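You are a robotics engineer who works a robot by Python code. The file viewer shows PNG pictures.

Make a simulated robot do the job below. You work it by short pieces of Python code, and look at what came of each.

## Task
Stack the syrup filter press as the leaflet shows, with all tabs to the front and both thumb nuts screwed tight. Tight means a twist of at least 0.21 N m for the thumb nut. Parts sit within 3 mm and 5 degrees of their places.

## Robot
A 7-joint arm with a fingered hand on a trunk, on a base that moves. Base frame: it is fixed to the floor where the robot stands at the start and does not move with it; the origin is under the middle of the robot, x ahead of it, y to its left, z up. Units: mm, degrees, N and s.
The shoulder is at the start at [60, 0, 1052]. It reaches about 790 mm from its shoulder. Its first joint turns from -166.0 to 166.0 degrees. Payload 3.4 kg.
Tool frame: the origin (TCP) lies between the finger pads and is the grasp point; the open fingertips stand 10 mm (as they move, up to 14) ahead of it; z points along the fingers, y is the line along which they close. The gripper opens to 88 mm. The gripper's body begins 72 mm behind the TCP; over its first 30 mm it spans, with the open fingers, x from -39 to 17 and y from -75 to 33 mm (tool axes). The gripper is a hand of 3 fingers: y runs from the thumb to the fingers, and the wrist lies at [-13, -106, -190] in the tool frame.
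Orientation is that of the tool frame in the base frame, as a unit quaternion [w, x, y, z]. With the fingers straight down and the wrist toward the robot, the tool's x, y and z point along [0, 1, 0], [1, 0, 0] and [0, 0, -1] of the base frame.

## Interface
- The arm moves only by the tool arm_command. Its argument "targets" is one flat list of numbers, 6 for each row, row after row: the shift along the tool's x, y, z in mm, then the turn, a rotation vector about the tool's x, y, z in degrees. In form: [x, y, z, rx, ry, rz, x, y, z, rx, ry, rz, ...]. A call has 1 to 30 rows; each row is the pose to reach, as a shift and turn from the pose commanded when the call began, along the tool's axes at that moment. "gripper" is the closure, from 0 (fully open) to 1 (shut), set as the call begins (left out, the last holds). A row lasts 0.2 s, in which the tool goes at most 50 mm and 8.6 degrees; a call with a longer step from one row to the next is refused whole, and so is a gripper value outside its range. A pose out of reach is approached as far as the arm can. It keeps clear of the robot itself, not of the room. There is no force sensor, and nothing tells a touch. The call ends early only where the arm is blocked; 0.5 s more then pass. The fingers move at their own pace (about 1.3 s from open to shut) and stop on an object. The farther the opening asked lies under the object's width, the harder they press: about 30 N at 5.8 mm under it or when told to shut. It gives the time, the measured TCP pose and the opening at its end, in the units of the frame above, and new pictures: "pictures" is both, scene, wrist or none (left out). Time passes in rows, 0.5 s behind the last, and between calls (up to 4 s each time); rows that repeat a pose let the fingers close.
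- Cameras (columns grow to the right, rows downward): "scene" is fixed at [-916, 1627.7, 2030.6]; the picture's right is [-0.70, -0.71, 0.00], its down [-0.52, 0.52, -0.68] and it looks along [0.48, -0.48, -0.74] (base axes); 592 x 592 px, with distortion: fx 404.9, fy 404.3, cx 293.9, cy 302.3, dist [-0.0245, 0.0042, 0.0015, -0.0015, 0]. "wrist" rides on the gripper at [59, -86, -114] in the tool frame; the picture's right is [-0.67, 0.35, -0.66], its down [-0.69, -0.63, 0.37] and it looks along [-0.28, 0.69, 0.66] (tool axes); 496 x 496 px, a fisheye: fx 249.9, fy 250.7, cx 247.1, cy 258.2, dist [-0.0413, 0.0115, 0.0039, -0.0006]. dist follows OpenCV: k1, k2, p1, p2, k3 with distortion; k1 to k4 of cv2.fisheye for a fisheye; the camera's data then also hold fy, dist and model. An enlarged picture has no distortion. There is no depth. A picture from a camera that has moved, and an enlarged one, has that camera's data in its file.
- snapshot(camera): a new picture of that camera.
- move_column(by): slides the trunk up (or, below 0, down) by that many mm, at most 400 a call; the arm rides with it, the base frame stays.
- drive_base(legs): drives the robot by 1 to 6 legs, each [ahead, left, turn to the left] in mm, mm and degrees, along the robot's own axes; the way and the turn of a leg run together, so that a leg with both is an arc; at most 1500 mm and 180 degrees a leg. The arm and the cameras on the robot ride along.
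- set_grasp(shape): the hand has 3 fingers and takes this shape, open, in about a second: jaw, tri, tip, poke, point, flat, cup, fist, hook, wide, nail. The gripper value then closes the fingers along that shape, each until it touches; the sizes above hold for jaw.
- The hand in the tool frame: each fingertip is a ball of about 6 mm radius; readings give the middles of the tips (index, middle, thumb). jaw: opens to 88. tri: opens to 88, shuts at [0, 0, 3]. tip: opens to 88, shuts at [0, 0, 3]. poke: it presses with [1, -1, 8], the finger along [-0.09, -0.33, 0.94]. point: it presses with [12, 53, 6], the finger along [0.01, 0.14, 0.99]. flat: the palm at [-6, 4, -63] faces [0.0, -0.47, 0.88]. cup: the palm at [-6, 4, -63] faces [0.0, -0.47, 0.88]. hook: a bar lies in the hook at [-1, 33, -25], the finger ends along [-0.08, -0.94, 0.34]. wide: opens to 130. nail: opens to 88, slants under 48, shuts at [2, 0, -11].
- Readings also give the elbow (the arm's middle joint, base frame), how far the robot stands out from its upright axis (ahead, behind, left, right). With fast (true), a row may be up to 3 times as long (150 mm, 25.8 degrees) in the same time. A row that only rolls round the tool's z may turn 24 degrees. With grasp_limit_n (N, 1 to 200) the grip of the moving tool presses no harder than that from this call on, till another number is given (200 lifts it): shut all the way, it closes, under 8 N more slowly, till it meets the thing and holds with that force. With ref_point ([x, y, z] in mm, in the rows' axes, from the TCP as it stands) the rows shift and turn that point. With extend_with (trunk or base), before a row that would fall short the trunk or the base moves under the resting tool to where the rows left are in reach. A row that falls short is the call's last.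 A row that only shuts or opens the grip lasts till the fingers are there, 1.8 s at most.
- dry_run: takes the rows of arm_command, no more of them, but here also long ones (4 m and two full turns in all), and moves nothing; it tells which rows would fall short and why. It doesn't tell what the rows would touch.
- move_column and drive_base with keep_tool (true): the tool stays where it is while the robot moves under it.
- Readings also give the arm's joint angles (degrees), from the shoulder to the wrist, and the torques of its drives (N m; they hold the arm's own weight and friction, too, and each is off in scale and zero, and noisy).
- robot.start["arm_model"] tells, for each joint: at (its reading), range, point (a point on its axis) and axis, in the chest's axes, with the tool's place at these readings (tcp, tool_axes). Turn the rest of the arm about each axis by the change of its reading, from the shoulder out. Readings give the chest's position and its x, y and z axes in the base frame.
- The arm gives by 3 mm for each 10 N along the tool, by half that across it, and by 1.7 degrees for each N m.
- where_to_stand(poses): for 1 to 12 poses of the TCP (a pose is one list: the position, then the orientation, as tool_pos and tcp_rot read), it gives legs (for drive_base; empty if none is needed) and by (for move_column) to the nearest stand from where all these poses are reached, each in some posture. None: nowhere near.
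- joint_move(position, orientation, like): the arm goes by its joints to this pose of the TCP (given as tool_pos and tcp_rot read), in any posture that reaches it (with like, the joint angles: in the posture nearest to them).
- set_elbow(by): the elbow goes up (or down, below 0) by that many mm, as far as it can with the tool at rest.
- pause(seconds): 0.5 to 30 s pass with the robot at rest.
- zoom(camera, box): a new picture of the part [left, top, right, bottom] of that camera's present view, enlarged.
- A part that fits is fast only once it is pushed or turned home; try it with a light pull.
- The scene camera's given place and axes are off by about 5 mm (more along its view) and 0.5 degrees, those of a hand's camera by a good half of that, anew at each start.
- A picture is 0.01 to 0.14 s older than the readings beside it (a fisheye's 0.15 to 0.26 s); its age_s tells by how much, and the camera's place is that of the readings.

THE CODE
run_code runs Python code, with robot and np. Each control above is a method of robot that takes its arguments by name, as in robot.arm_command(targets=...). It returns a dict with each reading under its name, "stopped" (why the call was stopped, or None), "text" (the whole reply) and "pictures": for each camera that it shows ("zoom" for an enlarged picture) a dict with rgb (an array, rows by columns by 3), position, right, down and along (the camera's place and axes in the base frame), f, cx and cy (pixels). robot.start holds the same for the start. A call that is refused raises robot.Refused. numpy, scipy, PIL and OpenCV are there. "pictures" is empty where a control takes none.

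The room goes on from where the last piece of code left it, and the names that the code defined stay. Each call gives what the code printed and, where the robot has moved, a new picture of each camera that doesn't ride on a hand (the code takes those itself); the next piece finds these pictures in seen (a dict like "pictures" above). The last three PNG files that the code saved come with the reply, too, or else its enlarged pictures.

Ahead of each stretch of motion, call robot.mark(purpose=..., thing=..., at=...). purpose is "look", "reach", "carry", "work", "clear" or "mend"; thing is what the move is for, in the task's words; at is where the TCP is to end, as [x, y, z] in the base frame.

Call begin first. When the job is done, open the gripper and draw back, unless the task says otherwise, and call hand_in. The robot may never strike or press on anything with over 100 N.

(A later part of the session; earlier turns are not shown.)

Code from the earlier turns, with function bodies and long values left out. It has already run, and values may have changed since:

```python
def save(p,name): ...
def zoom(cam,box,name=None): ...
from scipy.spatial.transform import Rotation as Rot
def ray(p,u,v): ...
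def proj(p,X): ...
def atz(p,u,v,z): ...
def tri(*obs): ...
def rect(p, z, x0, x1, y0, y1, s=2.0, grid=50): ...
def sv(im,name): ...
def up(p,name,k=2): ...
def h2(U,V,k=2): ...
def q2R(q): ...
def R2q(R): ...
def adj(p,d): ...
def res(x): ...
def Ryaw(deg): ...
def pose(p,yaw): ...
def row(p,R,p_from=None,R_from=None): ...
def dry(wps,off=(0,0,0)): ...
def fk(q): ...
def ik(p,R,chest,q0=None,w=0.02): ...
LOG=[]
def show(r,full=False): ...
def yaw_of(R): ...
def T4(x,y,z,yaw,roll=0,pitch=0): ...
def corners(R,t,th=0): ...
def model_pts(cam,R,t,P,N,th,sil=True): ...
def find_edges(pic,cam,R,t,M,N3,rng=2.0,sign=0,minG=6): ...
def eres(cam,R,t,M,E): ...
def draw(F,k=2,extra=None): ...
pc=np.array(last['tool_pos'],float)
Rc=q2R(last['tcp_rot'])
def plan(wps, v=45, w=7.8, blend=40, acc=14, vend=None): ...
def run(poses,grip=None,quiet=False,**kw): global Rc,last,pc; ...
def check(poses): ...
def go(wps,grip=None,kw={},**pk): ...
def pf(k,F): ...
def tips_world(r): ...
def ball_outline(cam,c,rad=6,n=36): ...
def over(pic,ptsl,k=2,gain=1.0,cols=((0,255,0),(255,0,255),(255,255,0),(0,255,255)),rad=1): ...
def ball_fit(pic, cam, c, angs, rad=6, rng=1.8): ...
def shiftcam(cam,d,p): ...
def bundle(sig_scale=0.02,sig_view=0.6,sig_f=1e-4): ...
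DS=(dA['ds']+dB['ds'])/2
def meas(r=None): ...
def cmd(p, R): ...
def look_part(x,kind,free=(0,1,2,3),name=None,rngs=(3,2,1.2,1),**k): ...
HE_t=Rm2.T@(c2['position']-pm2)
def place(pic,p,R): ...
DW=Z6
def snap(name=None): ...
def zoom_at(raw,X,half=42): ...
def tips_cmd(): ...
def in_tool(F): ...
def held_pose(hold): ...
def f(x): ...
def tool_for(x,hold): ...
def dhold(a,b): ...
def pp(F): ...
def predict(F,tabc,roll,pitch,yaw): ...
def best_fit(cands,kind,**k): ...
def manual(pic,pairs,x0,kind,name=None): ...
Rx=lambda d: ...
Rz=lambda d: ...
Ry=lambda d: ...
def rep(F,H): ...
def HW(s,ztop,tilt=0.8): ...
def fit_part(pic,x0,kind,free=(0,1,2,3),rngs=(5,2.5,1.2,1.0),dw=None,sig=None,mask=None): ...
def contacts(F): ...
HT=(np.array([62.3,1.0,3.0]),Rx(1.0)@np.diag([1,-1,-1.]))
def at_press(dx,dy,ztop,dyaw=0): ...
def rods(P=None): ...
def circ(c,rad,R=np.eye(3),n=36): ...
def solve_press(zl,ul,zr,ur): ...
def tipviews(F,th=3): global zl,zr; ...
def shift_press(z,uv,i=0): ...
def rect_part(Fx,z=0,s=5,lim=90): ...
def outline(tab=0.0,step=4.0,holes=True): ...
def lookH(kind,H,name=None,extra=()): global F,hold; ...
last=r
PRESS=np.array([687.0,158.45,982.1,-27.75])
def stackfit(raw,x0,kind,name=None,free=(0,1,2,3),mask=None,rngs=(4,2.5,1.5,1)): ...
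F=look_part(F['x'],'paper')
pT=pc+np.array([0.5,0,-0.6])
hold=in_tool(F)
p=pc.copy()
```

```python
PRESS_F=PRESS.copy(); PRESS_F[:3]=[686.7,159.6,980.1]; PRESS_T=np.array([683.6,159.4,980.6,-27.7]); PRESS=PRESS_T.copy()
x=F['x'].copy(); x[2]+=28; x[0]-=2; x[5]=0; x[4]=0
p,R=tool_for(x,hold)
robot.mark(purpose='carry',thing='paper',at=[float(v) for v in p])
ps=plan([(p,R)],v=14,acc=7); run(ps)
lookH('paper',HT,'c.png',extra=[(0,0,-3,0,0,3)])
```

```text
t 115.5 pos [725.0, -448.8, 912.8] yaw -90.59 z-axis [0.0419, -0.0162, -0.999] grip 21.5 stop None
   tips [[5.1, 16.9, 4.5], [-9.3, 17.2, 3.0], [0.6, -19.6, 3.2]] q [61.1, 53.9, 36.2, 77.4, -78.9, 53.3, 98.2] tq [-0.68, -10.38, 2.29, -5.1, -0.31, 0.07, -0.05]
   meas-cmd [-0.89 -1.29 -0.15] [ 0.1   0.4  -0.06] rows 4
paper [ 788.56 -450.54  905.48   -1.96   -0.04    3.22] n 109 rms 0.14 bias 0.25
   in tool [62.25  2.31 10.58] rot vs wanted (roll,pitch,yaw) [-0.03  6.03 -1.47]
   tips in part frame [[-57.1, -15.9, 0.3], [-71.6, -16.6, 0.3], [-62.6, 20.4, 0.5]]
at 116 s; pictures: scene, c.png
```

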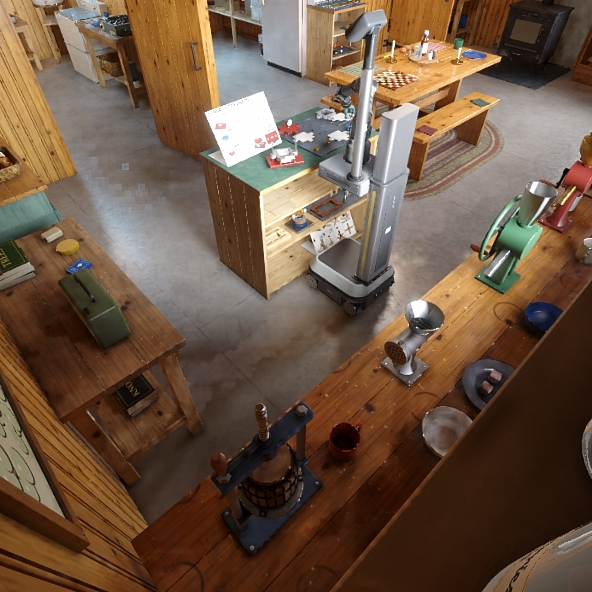

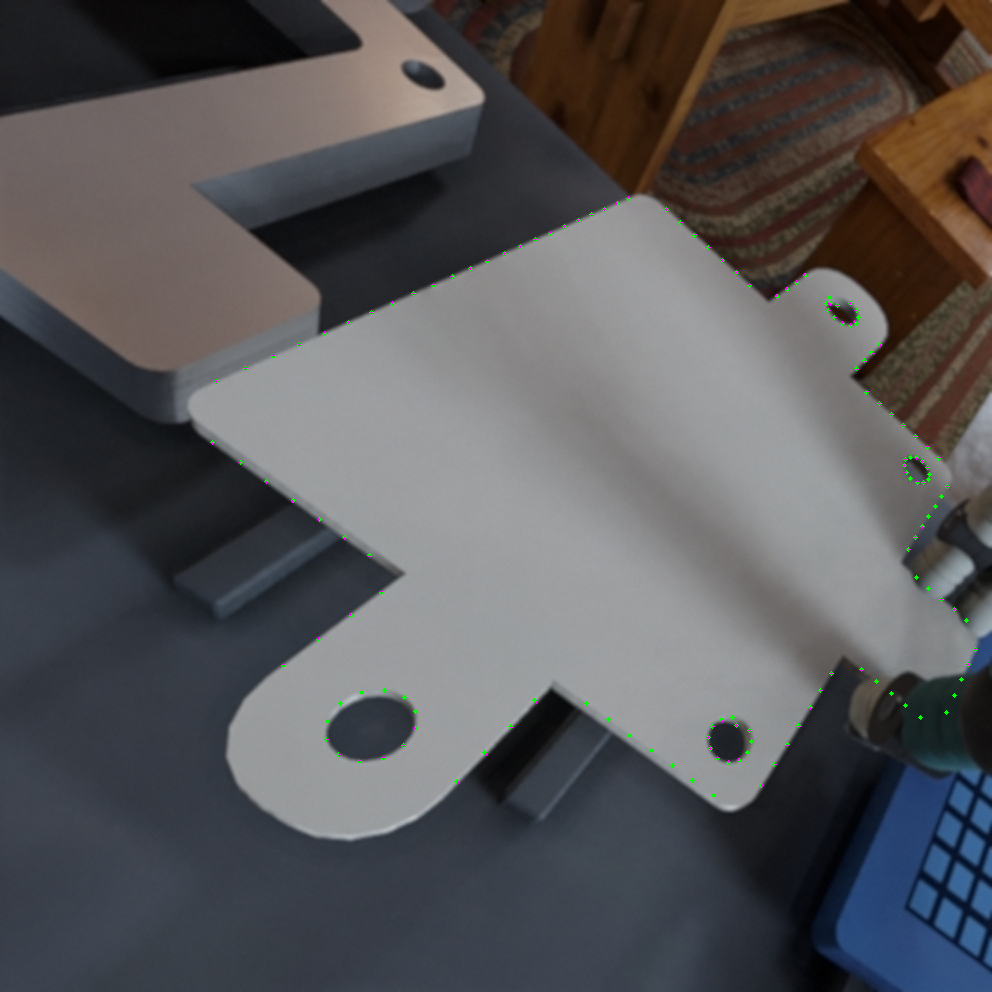

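```python
def X6(x,**k):
    x=np.array(list(x)+[0]*(6-len(x)),float)
    for n,v in k.items(): x[['x','y','z','yaw','roll','pitch'].index(n)]=v
    return x
xa=X6([775,-400,960,-3],pitch=-0.5); xb=X6([745,-100,1018,-14],pitch=-1.2); xc=X6(at_press(-24,-10,PRESS[2]+32),pitch=-1.8); xd=X6(at_press(-24,0,PRESS[2]+17),pitch=-1.8)
wps=[tool_for(x,hold) for x in (xa,xb,xc,xd)]
ps=plan(wps,v=38,acc=8,blend=[50,100,12]); print(len(ps)); assert check(ps)
robot.mark(purpose='carry',thing='paper',at=[float(v) for v in wps[-1][0]])
run(ps+[ps[-1]])
lookH('paper',HT,'c.png',extra=[(0,0,-3,0,0,3)]); tipviews(F)
```

```text
23
t 121.6 pos [606.3, 199.5, 999.9] yaw -116.15 z-axis [0.1127, -0.0793, -0.9905] grip 0.1 stop None
   tips [[4.1, 4.6, 3.4], [-8.8, 1.3, 1.9], [-1.6, -3.1, 2.0]] q [-46.2, 34.0, 4.5, 83.7, -16.8, 98.8, 172.3] tq [0.17, -9.4, 0.26, -4.56, -0.24, 0.46, -0.06]
   meas-cmd [-0.55 -1.19  0.35] [-0.14  0.08  0.22] rows 24
paper [661.84 167.04 993.89 -23.41   3.41  -5.81] n 14 rms 0.17 bias 0.25
   in tool [62.82  5.61 14.46] rot vs wanted (roll,pitch,yaw) [3.84 2.1  2.73]
   tips in part frame [[-58.9, 4.7, 8.7], [-71.7, 8.7, 9.4], [-64.3, 12.7, 9.2]]
   hole-rod in press axes [-28.02  -3.49  14.34]
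   hole-rod in press axes [-17.05  -2.81   6.29]
at 122 s; pictures: scene, c.png, a.png, b.png
```

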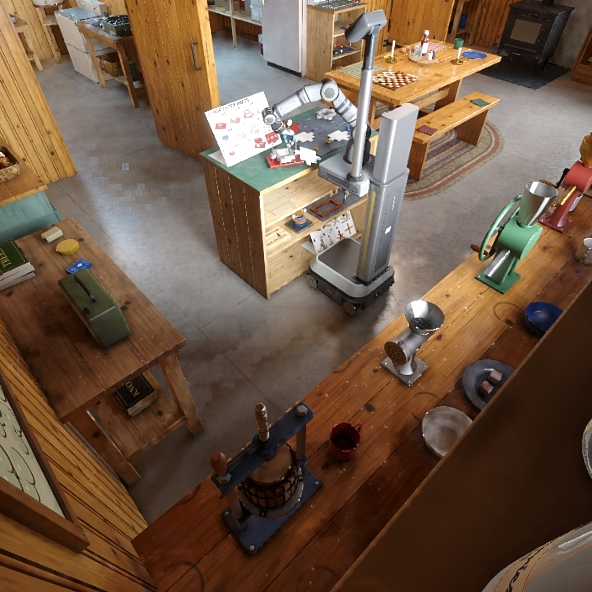

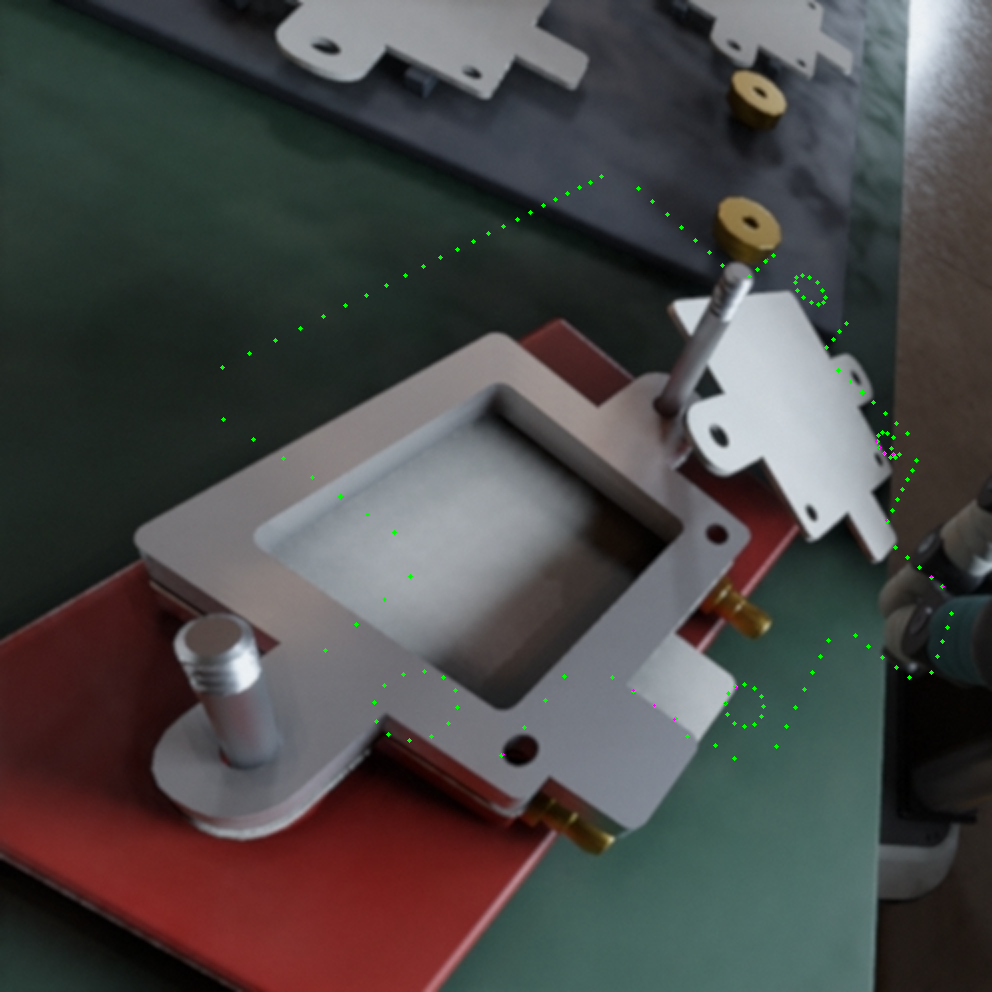

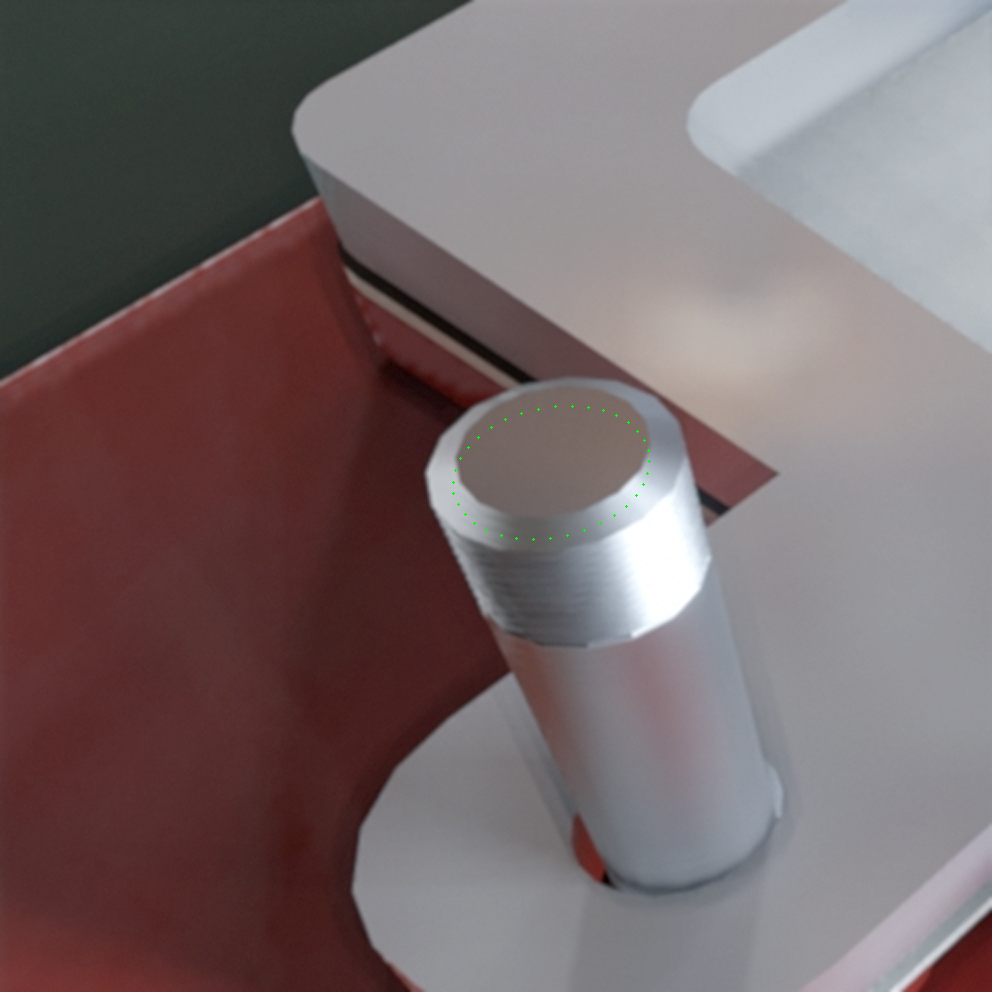

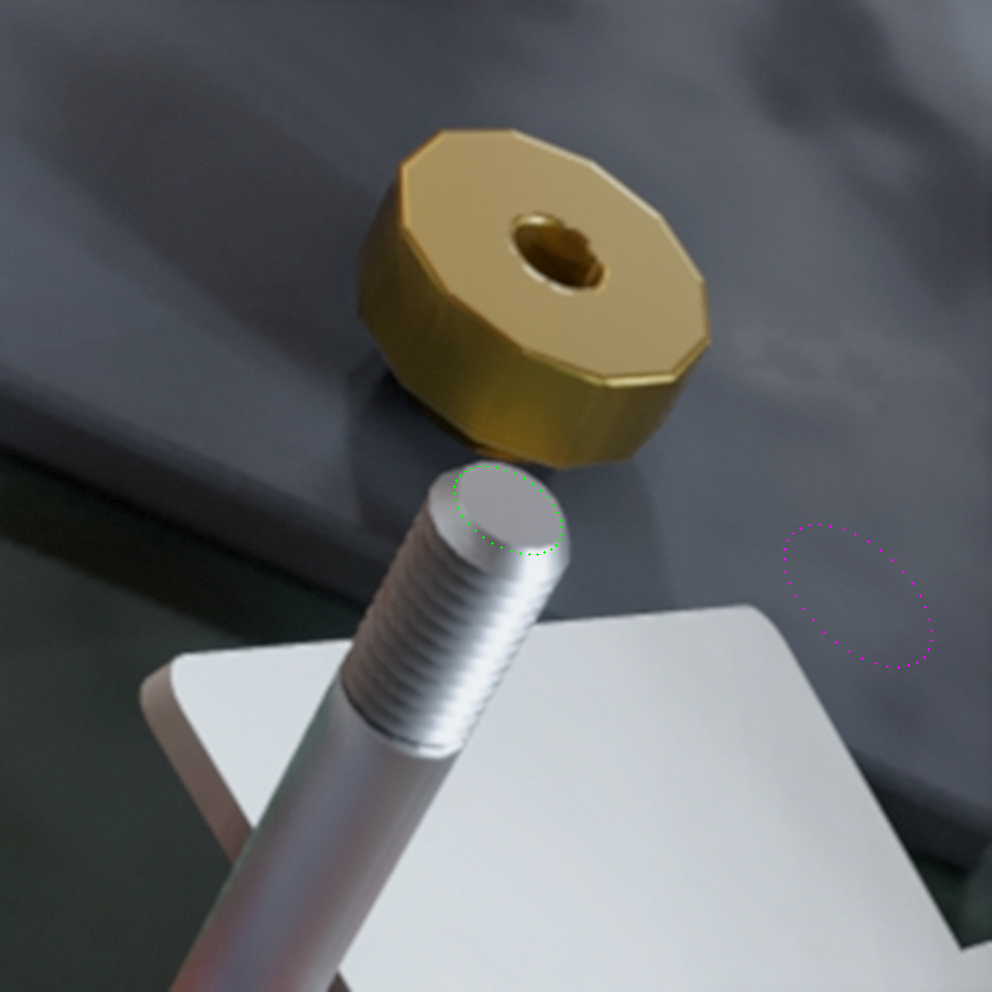

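```python
zs=zoom('scene',[280,135,330,185],'a.png')
raw=snap('c.png')
z=zoom_at(raw,np.array([[600,40,880.]]),half=45); sv(over(z,[],gain=1.2),'b.png')
```

```text
at 122 s; pictures: a.png, c.png, b.png
```

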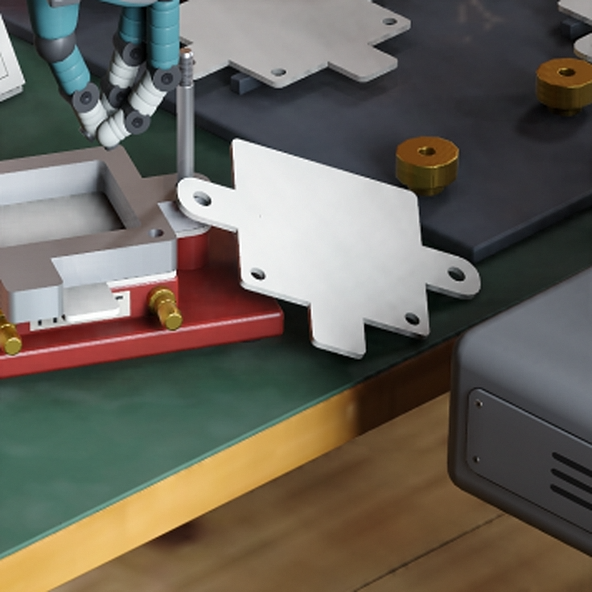

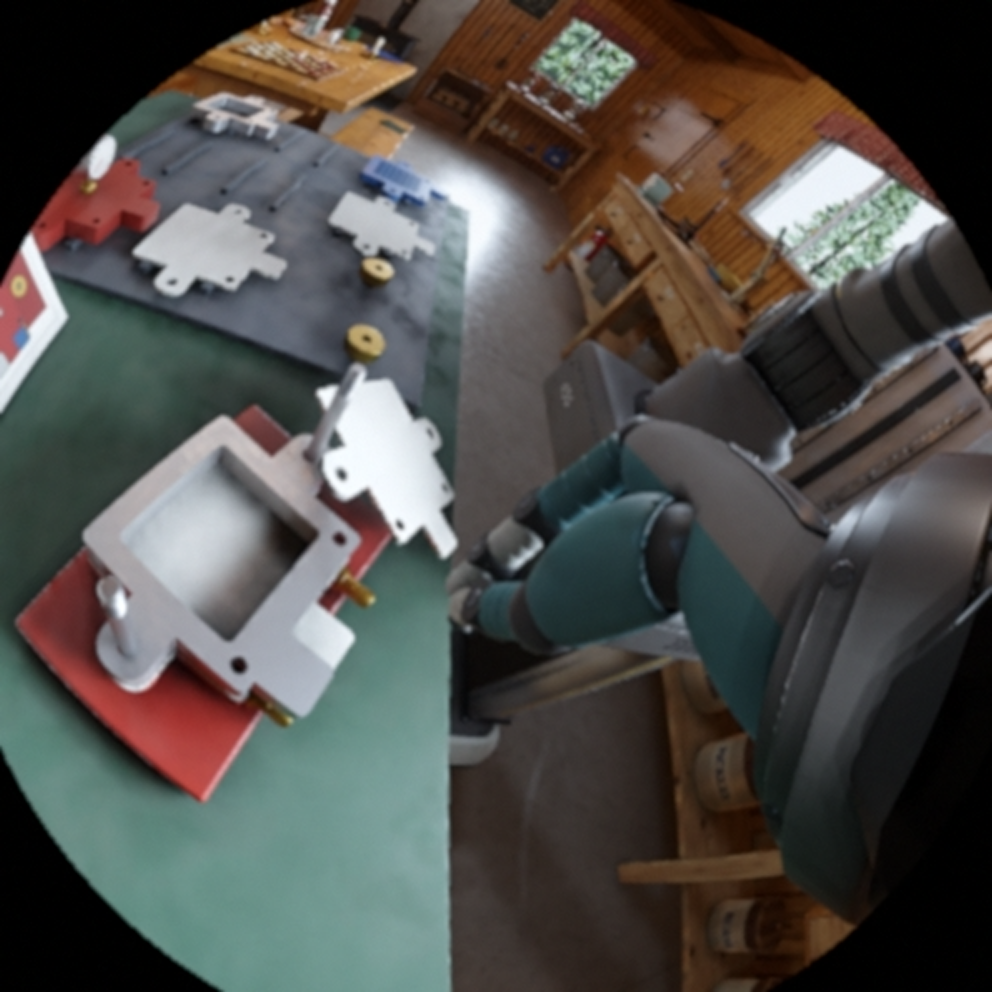

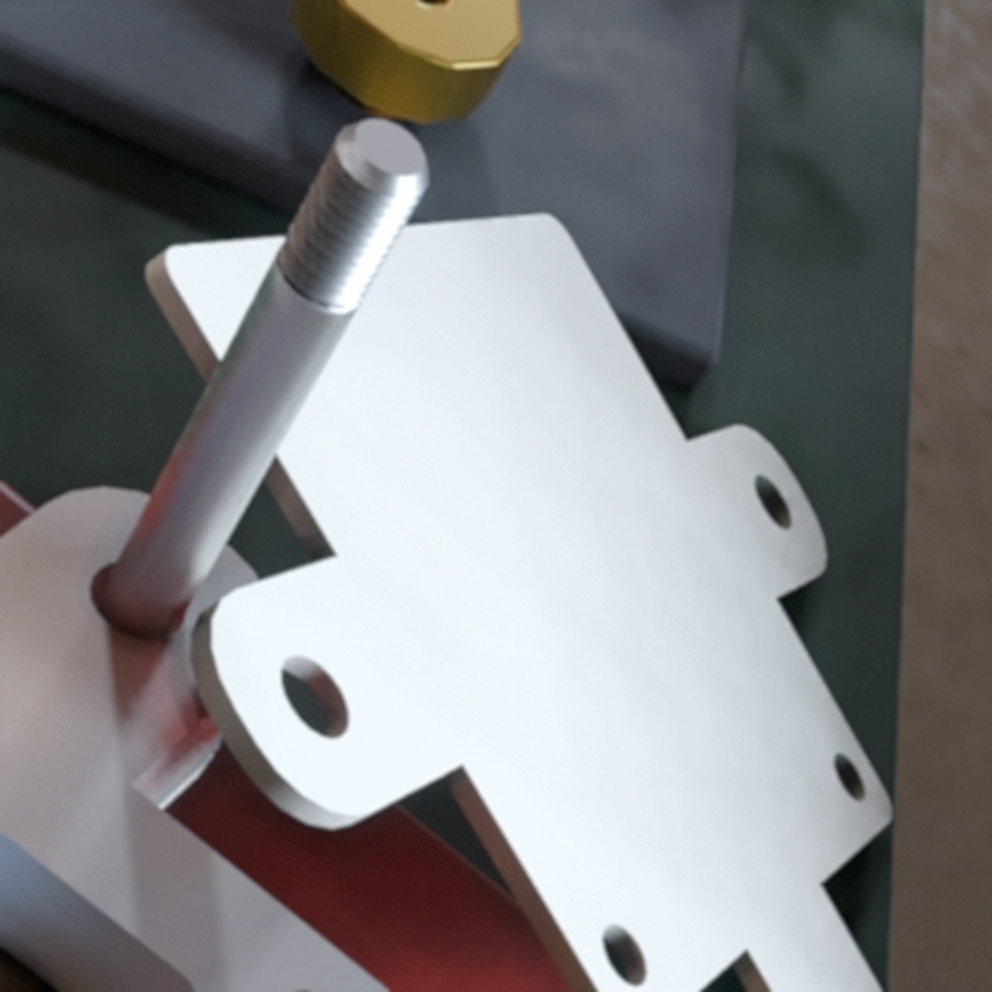

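```python
prs=[((0,68,0),(315,697)),((0,-68,0),(772,502)),((-41,41,0),(625,955)),((-41,-41,0),(850,777)),((13,50,0),(335,555)),((-13,50,0),(463,767)),((13,-50,0),(688,440)),((-13,-50,0),(779,598)),((-50,-14,0),(822,884)),((-50,14,0),(748,951))]
Fd=manual(z,prs,[600,30,890,-25,20,-20],'paper'); pf('drop',Fd)
pic=zoom_at(raw,corners(*T4(*Fd['x']))); Fd=fit_part(pic,Fd['x'],'paper',free=range(6),rngs=(2,1.5,1.2,1)); pf('drop',Fd); sv(draw(Fd),'a.png')
R,t=T4(*Fd['x']); print(R)
for nm,m in dict(earL=[0,81,-3],earLh=[0,68,-3],earR=[0,-81,-3],earRf=[-9,-77,-3],tabL=[-76,14,-3],tabR=[-76,-14,-3],FL=[-50,50,-3],FR=[-50,-50,-3],BL=[50,50,-3],BR=[50,-50,-3]).items(): print(nm,R@np.array(m)+t)
zsa=adj(zs,DS); P,N=outline(0); sv(over(zs,[proj(zsa,(R@np.c_[P[:,:2],0*P[:,0]].T).T+t)]),'b.png')
```

```text
drop [596.5   53.99 890.37 -42.05  21.96 -14.09] n 111 rms 0.11 bias 0.25
drop [596.52  54.24 890.59 -42.07  21.95 -14.08] n 131 rms 0.11 bias 0.25
[[ 0.72  0.55 -0.42]
 [-0.65  0.75 -0.13]
 [ 0.24  0.36  0.9 ]]
earL [642.64 115.33 917.26]
earLh [635.44 105.59 912.55]
earR [552.91  -6.09 858.52]
earRf [548.65   2.76 857.78]
tabL [550.81 114.5  874.48]
tabR [535.3   93.52 864.33]
FL [589.47 124.59 893.86]
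FR [534.08  49.64 857.6 ]
BL [661.48  59.6  918.19]
BR [606.09 -15.34 881.93]
at 122 s; pictures: a.png, b.png
```

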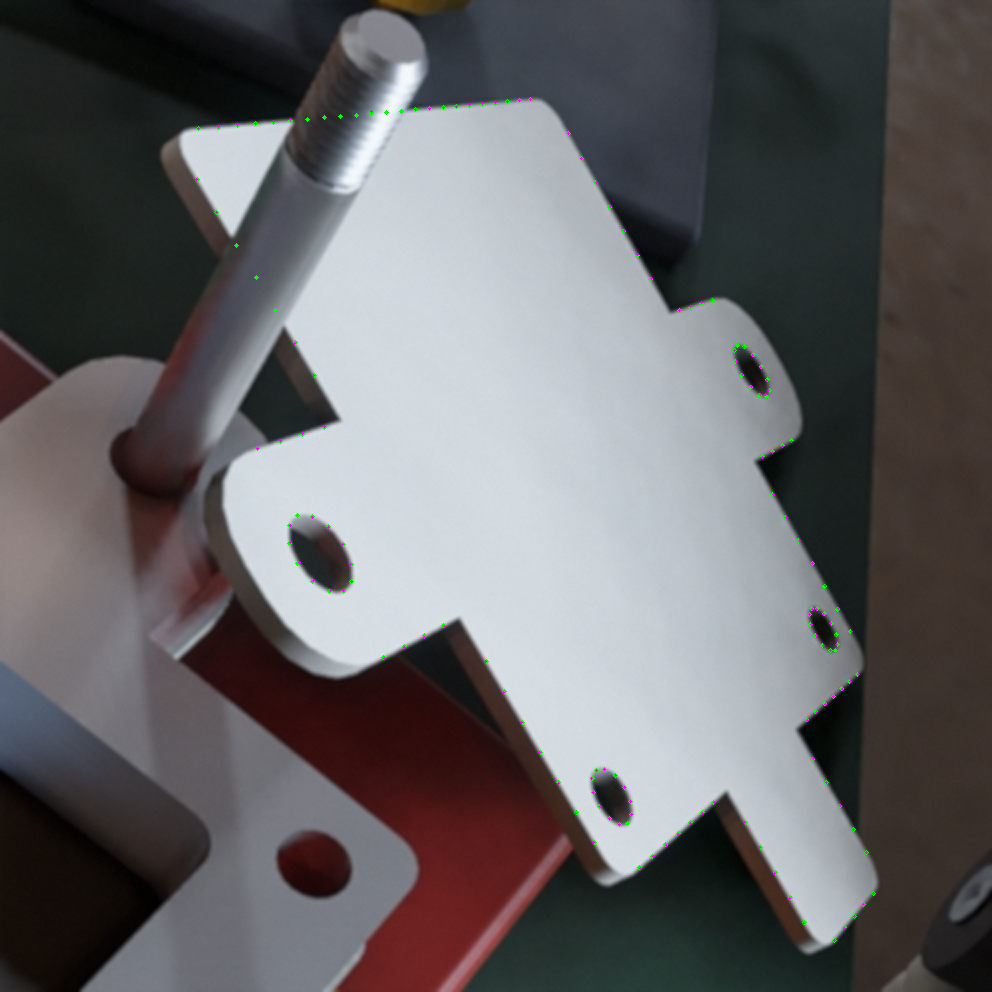

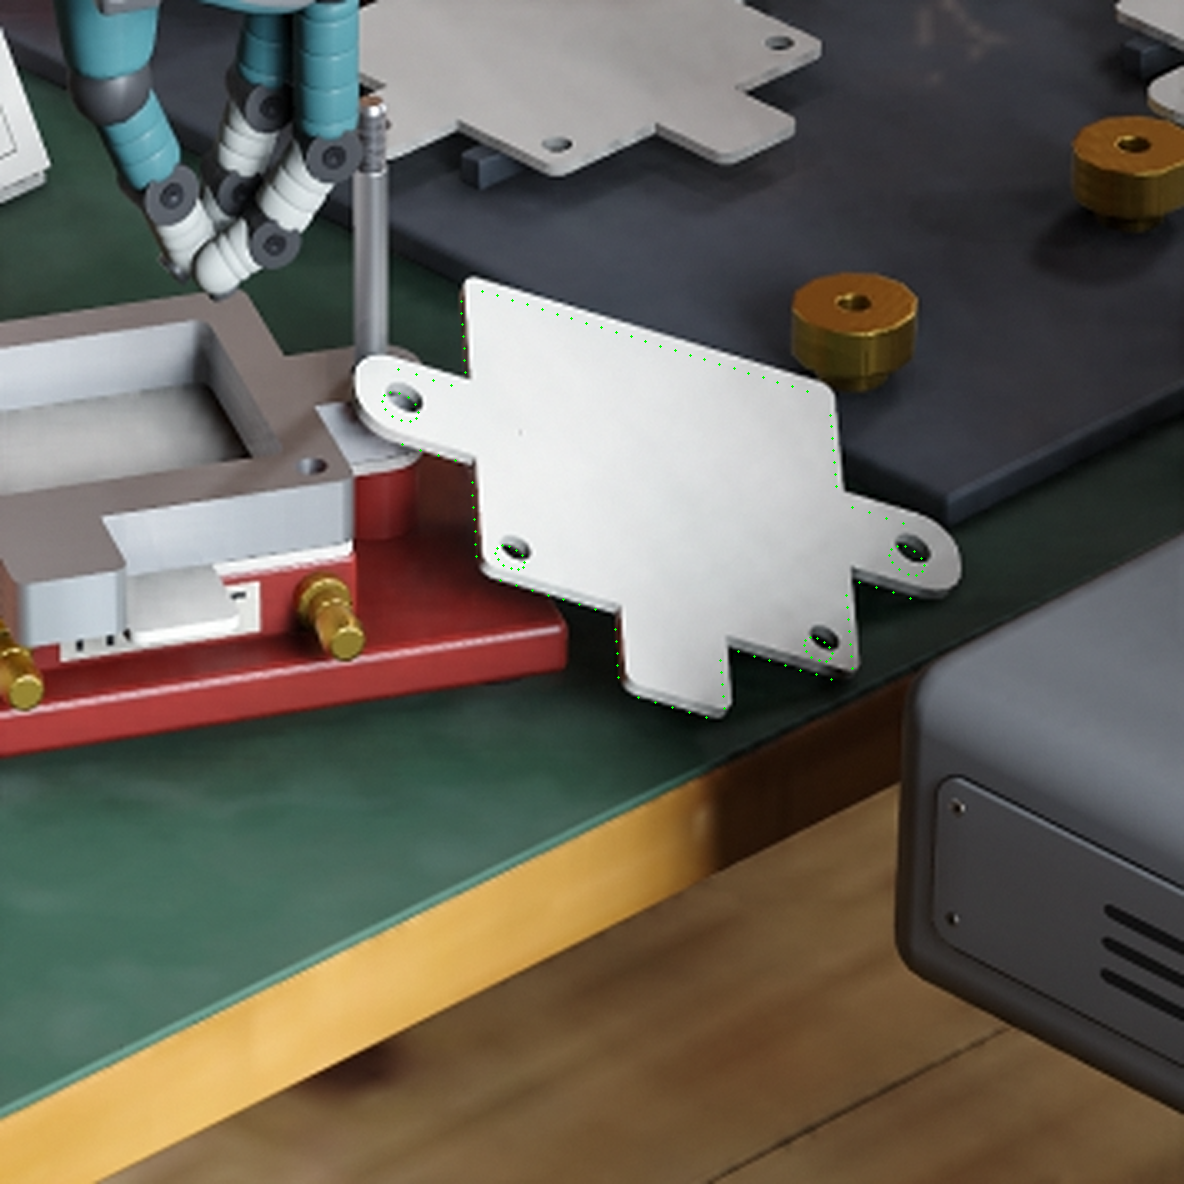

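```python
for i,r in enumerate(LOG):
    R=q2R(r['tcp_rot'])
    print(i,r['clock'],r['tool_pos'],'yaw %.0f'%yaw_of(R),R[:,2].round(2).tolist(),r['grip_width'],r['fingertips'],[int(round(v)) for v in r['joint angles']])
print(last['text'])
```

```text
17, -0.99] 24.2 [[4.8, 18.0, 2.6], [-8.5, 17.6, 2.6], [0.1, -19.9, 1.8]] [10, 84, -9, 19, -38, 79, 96]
13 25.4 [866.6, -281.6, 880.6] yaw -90 [-0.0, -0.03, -1.0] 23.8 [[4.8, 18.0, 2.6], [-8.5, 17.6, 2.6], [-0.2, -19.5, 3.7]] [12, 69, -3, 46, -40, 62, 95]
14 26.7 [866.7, -281.4, 880.6] yaw -90 [-0.0, -0.03, -1.0] 39.8 [[4.8, 26.2, 3.3], [-9.5, 26.8, 2.7], [0.2, -28.0, 3.1]] [12, 69, -3, 46, -40, 62, 95]
15 30.3 [929.9, -258.9, 914.6] yaw 0 [0.0, -0.0, -1.0] 39.8 [[4.8, 26.2, 3.3], [-9.5, 26.8, 2.7], [0.2, -28.0, 3.1]] [41, 73, 45, 43, -34, 40, -18]
16 32.6 [930.4, -261.0, 891.7] yaw 0 [0.0, -0.0, -1.0] 107.4 [[5.0, 57.3, -1.9], [-10.0, 58.5, -2.0], [0.0, -56.7, -3.8]] [41, 75, 44, 42, -34, 38, -19]
17 33.8 [930.9, -258.9, 874.2] yaw 0 [0.01, -0.0, -1.0] 114.2 [[5.1, 63.3, -6.6], [-9.7, 63.0, -5.1], [-0.2, -63.1, -6.2]] [41, 76, 44, 44, -34, 34, -18]
18 35.4 [930.7, -258.5, 876.7] yaw -0 [0.02, -0.0, -1.0] 101.8 [[5.3, 56.4, -1.3], [-9.3, 51.1, 2.3], [-0.8, -61.1, -3.4]] [41, 76, 44, 45, -34, 34, -18]
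19 36.4 [930.9, -258.5, 879.7] yaw -0 [0.01, 0.0, -1.0] 94.2 [[5.0, 52.3, 2.1], [-8.7, 51.8, 3.3], [1.3, -56.1, -0.8]] [41, 76, 44, 44, -34, 35, -18]
20 39.2 [930.2, -259.3, 890.4] yaw 0 [0.02, -0.0, -1.0] 72.6 [[5.1, 32.8, 5.6], [-8.8, 35.8, 3.1], [-0.1, -37.6, 4.2]] [41, 74, 44, 45, -33, 36, -17]
21 41.8 [931.0, -259.2, 898.3] yaw -0 [0.01, -0.0, -1.0] 0.0 [[4.4, 3.9, 4.3], [-8.9, 2.7, 2.6], [-0.3, -6.4, 3.3]] [42, 73, 44, 46, -33, 36, -17]
22 43.1 [931.1, -259.2, 898.2] yaw -0 [0.01, -0.0, -1.0] 112.9 [[5.3, 62.7, -5.3], [-9.2, 62.2, -4.8], [1.5, -63.8, -6.2]] [42, 73, 44, 46, -33, 36, -17]
23 44.6 [929.4, -259.7, 876.0] yaw 2 [0.03, -0.0, -1.0] 112.9 [[5.3, 62.7, -5.3], [-9.2, 62.2, -4.8], [1.5, -63.8, -6.2]] [43, 78, 49, 45, -38, 35, -20]
24 45.8 [929.3, -258.6, 877.5] yaw 2 [0.03, 0.0, -1.0] 91.4 [[4.7, 53.2, 1.3], [-9.3, 52.7, 2.2], [-0.4, -56.6, -2.0]] [43, 78, 49, 45, -38, 35, -20]
25 47.8 [930.6, -257.2, 884.8] yaw 2 [0.03, 0.0, -1.0] 91.4 [[5.5, 52.2, 1.7], [-10.0, 53.0, 1.7], [0.2, -56.5, -0.5]] [44, 76, 49, 46, -38, 35, -19]
26 52.8 [930.6, -257.7, 886.3] yaw 2 [0.05, 0.17, -0.98] 85.9 [[4.9, 45.4, 3.3], [-9.3, 52.5, 1.6], [-0.2, -49.1, 2.4]] [44, 83, 56, 36, -31, 43, -27]
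27 56.2 [873.6, -282.3, 911.0] yaw -90 [-0.0, -0.02, -1.0] 87.2 [[5.0, 47.6, 2.9], [-9.2, 49.5, 3.0], [-0.3, -49.9, 0.7]] [12, 68, -5, 41, -36, 66, 90]
28 58.7 [874.6, -283.9, 893.9] yaw -90 [-0.0, -0.02, -1.0] 37.1 [[5.6, 22.4, 2.9], [-9.1, 24.4, 2.3], [0.2, -22.8, 2.2]] [12, 70, -5, 40, -36, 65, 91]
29 59.8 [874.9, -280.8, 879.9] yaw -92 [-0.0, -0.02, -1.0] 40.3 [[4.7, 25.8, 2.8], [-8.5, 26.6, 3.5], [0.1, -27.2, 2.7]] [12, 74, -5, 37, -36, 66, 93]
30 61.6 [875.7, -284.5, 880.5] yaw -92 [-0.0, -0.02, -1.0] 14.9 [[4.7, 19.4, 4.1], [-8.7, 14.9, 3.7], [-0.4, -18.2, 3.7]] [12, 74, -5, 36, -35, 67, 92]
31 63.0 [874.4, -283.8, 879.3] yaw -92 [-0.0, -0.02, -1.0] 36.6 [[5.3, 23.8, 2.8], [-10.0, 24.4, 3.1], [0.0, -25.6, 1.5]] [12, 74, -5, 36, -35, 67, 92]
32 63.9 [877.2, -283.8, 881.7] yaw -90 [-0.0, -0.02, -1.0] 36.6 [[5.3, 23.8, 2.8], [-10.0, 24.4, 3.1], [0.0, -25.6, 1.5]] [12, 73, -5, 38, -36, 65, 91]
33 65.4 [876.0, -283.2, 882.8] yaw -90 [-0.0, -0.02, -1.0] 21.8 [[6.4, 17.2, 3.8], [-8.2, 16.6, 4.2], [0.3, -20.2, 2.9]] [12, 72, -5, 39, -36, 64, 91]
34 66.3 [877.7, -284.1, 887.7] yaw -90 [-0.0, -0.02, -1.0] 22.9 [[6.4, 17.2, 3.8], [-8.2, 16.6, 4.2], [0.3, -20.3, 1.9]] [12, 72, -5, 38, -36, 65, 90]
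35 67.2 [877.8, -284.1, 887.7] yaw -90 [-0.0, -0.02, -1.0] 22.1 [[4.5, 16.2, 3.1], [-9.9, 16.9, 3.4], [0.3, -19.1, 3.1]] [12, 72, -5, 38, -36, 65, 90]
36 68.1 [877.3, -284.9, 895.8] yaw -90 [-0.0, -0.02, -1.0] 22.1 [[4.5, 16.2, 3.1], [-9.9, 16.9, 3.4], [0.3, -19.1, 3.1]] [12, 71, -5, 38, -36, 65, 90]
37 74.5 [601.6, 200.3, 1000.3] yaw -117 [0.05, -0.04, -1.0] 21.4 [[5.2, 17.1, 4.3], [-9.6, 16.8, 2.8], [1.8, -18.6, 3.1]] [-40, 34, 12, 84, -17, 100, 172]
38 75.8 [627.3, 189.0, 991.5] yaw -117 [0.08, -0.06, -0.99] 21.4 [[5.2, 17.1, 4.3], [-9.6, 16.8, 2.8], [1.8, -18.6, 3.1]] [-41, 37, 7, 81, -18, 99, 170]
39 76.9 [628.1, 189.0, 981.6] yaw -117 [0.09, -0.07, -0.99] 21.3 [[5.2, 17.1, 4.3], [-9.6, 16.8, 2.8], [0.4, -18.7, 2.7]] [-41, 37, 7, 82, -19, 97, 171]
40 79.0 [627.1, 189.8, 903.4] yaw -116 [0.08, -0.07, -0.99] 21.3 [[5.2, 17.1, 4.3], [-8.9, 17.1, 3.8], [0.4, -18.7, 2.7]] [-45, 46, 1, 84, -16, 87, 171]
41 79.5 [626.9, 190.3, 900.9] yaw -117 [0.09, -0.07, -0.99] 21.3 [[5.2, 17.1, 4.3], [-8.9, 17.1, 3.8], [0.4, -18.7, 2.7]] [-45, 46, 1, 83, -16, 87, 171]
42 81.1 [625.0, 189.8, 900.0] yaw -116 [0.09, -0.07, -0.99] 36.2 [[4.8, 24.0, 4.4], [-9.1, 25.2, 3.3], [0.4, -26.2, 3.1]] [-45, 46, 1, 83, -16, 86, 171]
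43 86.8 [752.1, -278.5, 911.6] yaw -1 [-0.0, 0.0, -1.0] 32.6 [[4.9, 23.7, 4.0], [-8.8, 23.2, 4.1], [0.6, -23.8, 2.5]] [46, 34, 11, 103, 50, 21, -82]
44 88.4 [752.9, -276.1, 887.9] yaw -1 [-0.0, 0.0, -1.0] 32.6 [[4.9, 23.7, 4.0], [-8.8, 23.2, 4.1], [0.6, -23.8, 2.5]] [49, 38, 14, 103, 52, 18, -86]
45 89.7 [753.6, -276.0, 888.8] yaw -1 [-0.0, 0.0, -1.0] 9.3 [[6.5, 8.4, 3.8], [-9.0, 9.6, 3.2], [0.8, -15.0, 3.0]] [48, 37, 14, 103, 52, 18, -86]
46 91.1 [752.7, -275.7, 897.5] yaw -1 [-0.0, 0.0, -1.0] 6.4 [[4.8, 7.9, 3.6], [-8.4, 9.8, 3.0], [-0.3, -13.4, 2.5]] [47, 36, 12, 103, 51, 19, -84]
47 92.7 [751.1, -276.2, 911.0] yaw -1 [0.09, 0.04, -1.0] 6.0 [[4.8, 7.9, 3.6], [-10.1, 9.9, 2.5], [0.5, -14.4, 1.2]] [58, 35, 22, 106, 60, 18, -96]
48 98.0 [647.7, 179.8, 1012.8] yaw -29 [0.1, -0.03, -0.99] 6.3 [[5.2, 8.8, 4.2], [-9.3, 9.6, 4.2], [0.5, -14.4, 1.2]] [13, 21, 71, 120, -70, 70, 122]
49 98.8 [650.6, 178.0, 999.8] yaw -28 [0.15, -0.06, -0.99] 6.2 [[4.9, 7.3, 3.4], [-9.3, 9.6, 4.2], [0.5, -14.4, 1.2]] [8, 23, 66, 121, -76, 72, 127]
50 100.0 [650.5, 179.4, 990.0] yaw -28 [0.15, -0.06, -0.99] 6.2 [[4.9, 7.3, 3.4], [-9.3, 9.6, 4.2], [0.5, -14.4, 1.2]] [6, 25, 65, 122, -77, 72, 129]
51 102.2 [650.8, 179.5, 914.2] yaw -28 [0.15, -0.05, -0.99] 5.1 [[4.7, 6.4, 4.7], [-7.9, 8.0, 3.1], [-0.3, -11.0, 1.0]] [-3, 38, 54, 123, -90, 73, 141]
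52 103.6 [651.9, 179.1, 912.9] yaw -28 [0.15, -0.05, -0.99] 39.2 [[5.5, 26.5, 4.0], [-8.9, 25.6, 2.9], [0.1, -24.9, 3.0]] [-3, 38, 54, 123, -90, 72, 141]
53 108.7 [728.8, -450.2, 903.3] yaw -91 [-0.0, -0.02, -1.0] 39.3 [[5.5, 26.5, 4.0], [-8.9, 25.6, 2.9], [0.2, -25.7, 4.0]] [59, 56, 35, 73, -78, 56, 96]
54 109.9 [729.1, -445.3, 882.7] yaw -91 [-0.0, -0.02, -1.0] 39.3 [[5.5, 26.5, 4.0], [-8.9, 25.6, 2.9], [0.2, -25.7, 4.0]] [57, 58, 33, 74, -80, 54, 99]
55 110.6 [727.8, -447.5, 881.8] yaw -90 [-0.0, -0.02, -1.0] 32.9 [[5.2, 19.4, 2.5], [-9.1, 23.3, 2.9], [0.2, -19.1, 2.6]] [58, 58, 33, 74, -80, 54, 98]
56 112.4 [728.5, -449.8, 881.5] yaw -90 [-0.0, -0.02, -1.0] 24.2 [[4.0, 16.2, 3.3], [-9.2, 18.0, 2.3], [0.2, -19.1, 2.6]] [58, 58, 33, 74, -80, 54, 98]
57 113.2 [727.4, -448.4, 886.1] yaw -90 [-0.0, -0.02, -1.0] 24.1 [[5.1, 18.4, 2.4], [-9.2, 18.0, 2.3], [0.2, -19.1, 2.6]] [58, 58, 33, 74, -79, 54, 98]
58 114.3 [728.1, -449.1, 888.2] yaw -90 [-0.0, -0.02, -1.0] 21.5 [[5.1, 16.9, 4.5], [-9.3, 17.2, 3.0], [0.6, -19.6, 3.2]] [58, 58, 33, 74, -79, 54, 98]
59 115.5 [725.0, -448.8, 912.8] yaw -91 [0.04, -0.02, -1.0] 21.5 [[5.1, 16.9, 4.5], [-9.3, 17.2, 3.0], [0.6, -19.6, 3.2]] [61, 54, 36, 77, -79, 53, 98]
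60 121.6 [606.3, 199.5, 999.9] yaw -116 [0.11, -0.08, -0.99] 0.1 [[4.1, 4.6, 3.4], [-8.8, 1.3, 1.9], [-1.6, -3.1, 2.0]] [-46, 34, 4, 84, -17, 99, 172]
clock: 121.6
tool_pos: [606.3, 199.5, 999.9]
tcp_rot: [0.026, 0.972, -0.225, 0.064]
grip_width: 0.1
shape: jaw
fingertips: [[4.1, 4.6, 3.4], [-8.8, 1.3, 1.9], [-1.6, -3.1, 2.0]]
joint angles: [-46.2, 34.0, 4.5, 83.7, -16.8, 98.8, 172.3]
joint torques: [0.17, -9.4, 0.26, -4.56, -0.24, 0.46, -0.06]
elbow: [438.5, 84.4, 1300.4]
joints allow a turn about the tool's z of: [50.0, -150.0]
trunk travel left (down, up): [-576.0, 14.0]
robot x, y, heading: [258.8, -38.7, -0.0]
stands out: [451.0, 267.0, 416.0, 257.0]
chest position: [257.9, -39.3, 1102.8]
chest axes: [[1.0, -0.0014, 0.0003], [0.0014, 1.0, -0.0011], [-0.0003, 0.0011, 1.0]]
at 122 s; pictures: none, as the robot has not moved
```

```python
print(HE_t,DW)
def mkHT(tau,xt=-61.0,h0=0.3,y0=1.2):
    R=HT[1]@Ry(-tau); o=np.array([0.3,y0,3.1])-R@np.array([xt,0,h0]); return (o,R)
HT2=mkHT(16); print(HT2)
tp=np.array([[5.1,17,3.3],[-9.3,17,3.0],[0.3,-19.5,3.0]]); print(((tp-HT2[0])@HT2[1]).round(2))
pT,RT=tool_for(Fd['x'],HT2); print(pT,RT,yaw_of(RT))
print('cam',pT+RT@HE_t,'wrist',pT+RT@np.array([-13,-106,-190]))
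for t in [[5.1,25,3.3],[-9.3,25,3.0],[0.3,-25,3.0]]: print(pT+RT@np.array(t))
Rp,tp_=T4(*Fd['x']); ph=pT+Rp@np.array([-5,0,24])
ps=plan([(np.array([565,150,975.]),Rot.from_rotvec(0.5*Rot.from_matrix(RT@Rc.T).as_rotvec()).as_matrix()@Rc),(ph,RT),(pT,RT)]); print(check(ps))
```

```text
[  58.43  -88.1  -116.16] [0. 0. 0. 0. 0. 0.]
(array([ 59.02,   1.49, -13.42]), array([[ 0.96,  0.  , -0.28],
       [ 0.  , -1.  ,  0.02],
       [-0.28, -0.02, -0.96]]))
[[-56.37 -15.8   -0.95]
 [-70.12 -15.8    3.31]
 [-61.07  20.7    0.05]]
[552.3   94.04 879.35] [[ 0.81 -0.56  0.19]
 [-0.59 -0.75  0.29]
 [-0.01 -0.35 -0.94]] -126.44949158631968
cam [ 626.09   92.67 1017.99] wrist [ 564.1   127.09 1094.46]
[543.12  73.11 867.52]
[531.44  81.52 868.01]
[567.06 113.59 885.19]
True
at 122 s; pictures: scene
```

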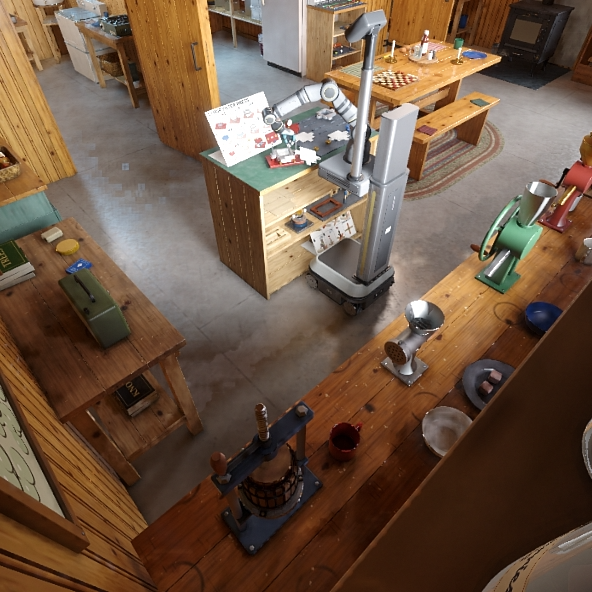

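```python
HT2=mkHT(15,h0=0.1)
pT,RT=tool_for(Fd['x'],HT2); ph=pT+Rp@np.array([-5,0,24])
ps=plan([(np.array([560,140,965.]),Rot.from_rotvec(0.65*Rot.from_matrix(RT@Rc.T).as_rotvec()).as_matrix()@Rc),(ph,RT,22)],v=32,acc=10); assert check(ps)
robot.mark(purpose='mend',thing='paper',at=[float(v) for v in pT])
run(ps+[ps[-1]],grip=1-38/88,grasp_limit_n=200)
F=look_part(Fd['x'],'paper',free=range(6),name='c.png',rngs=(8,5,3,2,1.2,1)); pf('P4',F); rep(F,HT2); contacts(F)
zoom('scene',[280,135,330,185],'a.png');
```

```text
t 123.6 pos [536.9, 92.6, 901.5] yaw -126.48 z-axis [0.2033, 0.2773, -0.939] grip 37.5 stop None
   tips [[4.6, 25.0, 3.0], [-10.2, 25.4, 2.3], [-0.5, -25.0, 2.3]] q [-38.4, 10.1, -2.2, 135.5, -5.7, 50.8, 166.8] tq [0.06, -4.9, 0.16, -2.99, -0.13, 0.16, -0.05]
   meas-cmd [-1.81 -1.72  1.96] [-0.    0.25  0.06] rows 9
P4 [597.99  53.16 888.18 -42.06  22.04 -14.23] n 107 rms 0.12 bias 0.25
   in tool [72.11  1.93 11.56] rot vs wanted (roll,pitch,yaw) [ 0.09 -0.13  0.06]
   tips in part frame [[-62.8, -22.8, 26.3], [-76.9, -23.2, 30.9], [-67.8, 27.2, 27.4]]
at 124 s; pictures: scene, c.png, a.png
```

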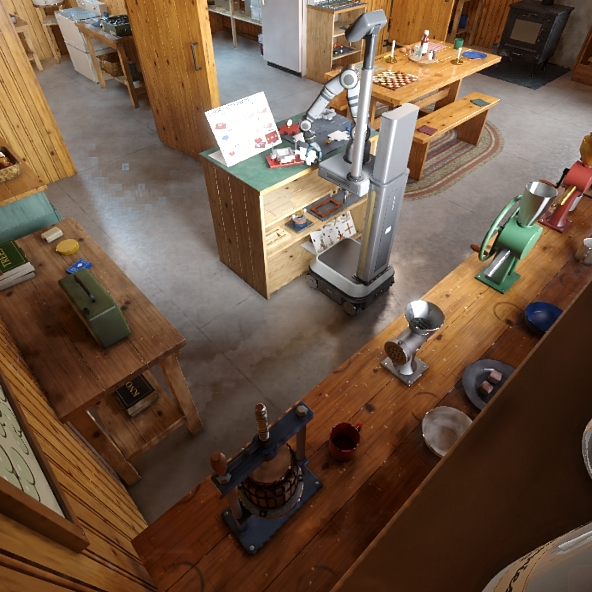

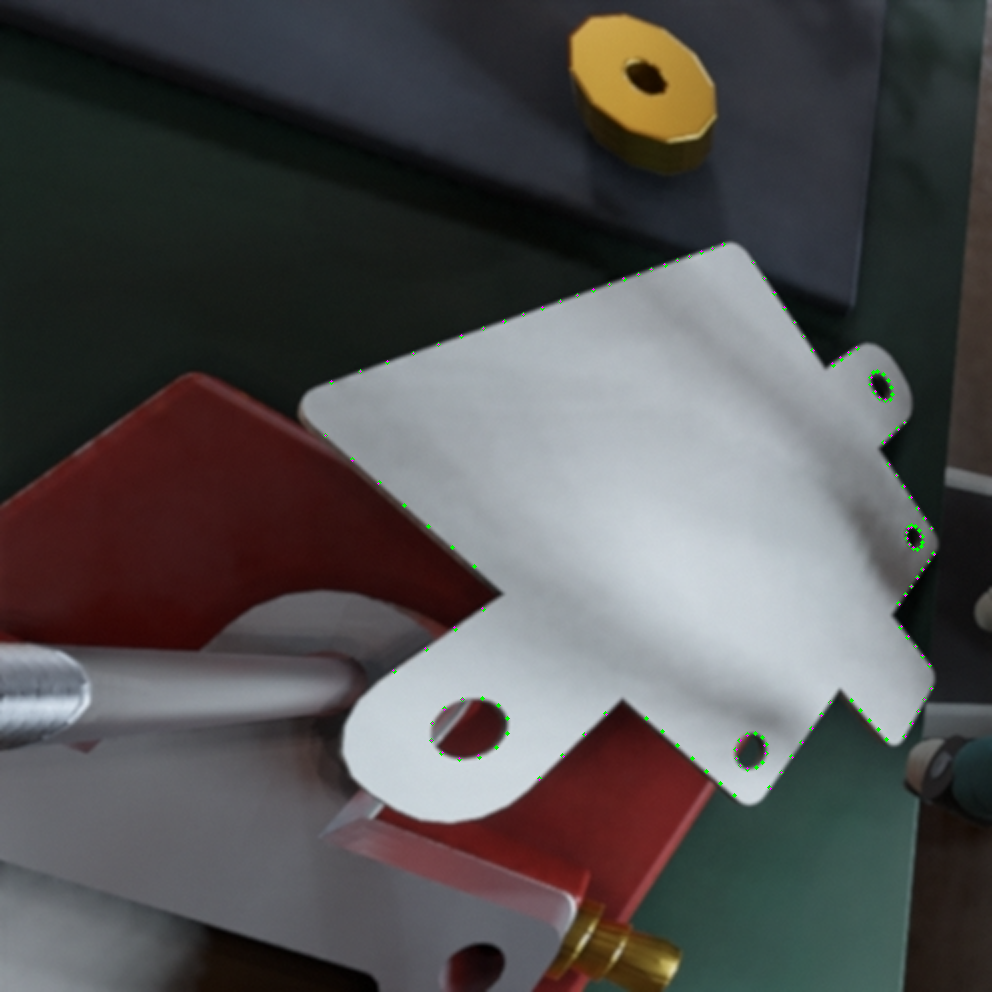

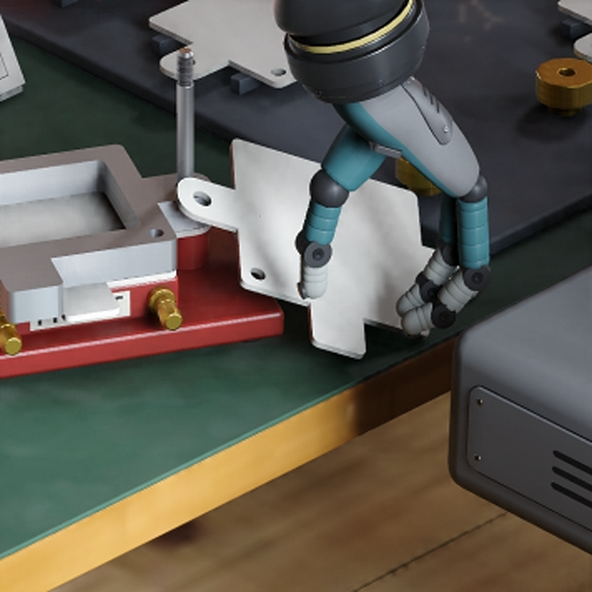

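```python
pT,RT=tool_for(F['x'],HT2); Rp,_=T4(*F['x'])
ps=plan([(pT+Rp@np.array([-3,0,6]),RT),(pT+Rp@np.array([-1.5,0,1.0]),RT)],v=10,acc=6,blend=4)
run(ps+[ps[-1]])
F=look_part(F['x'],'paper',free=range(6),name='c.png'); pf('P4',F); rep(F,HT2); contacts(F)
zoom('scene',[295,148,320,173],'a.png');
```

```text
t 125.0 pos [550.2, 93.9, 878.5] yaw -126.45 z-axis [0.2081, 0.2795, -0.9373] grip 37.5 stop None
   tips [[4.6, 25.0, 3.0], [-10.2, 25.4, 2.3], [0.5, -26.0, 2.2]] q [-37.4, 16.3, -2.9, 133.1, -6.2, 46.4, 165.7] tq [-0.48, -5.95, 0.19, -2.9, -0.16, -0.02, -0.01]
   meas-cmd [-2.13  0.06  1.37] [0.17 0.13 0.01] rows 5
P4 [597.51  54.19 890.5  -41.83  21.64 -14.51] n 107 rms 0.15 bias 0.25
   in tool [ 59.97   0.15 -14.  ] rot vs wanted (roll,pitch,yaw) [-0.34 -0.17  0.32]
   tips in part frame [[-57.9, -24.8, -1.6], [-72.0, -25.1, 2.9], [-61.6, 26.2, -0.4]]
at 125 s; pictures: scene, c.png, a.png
```

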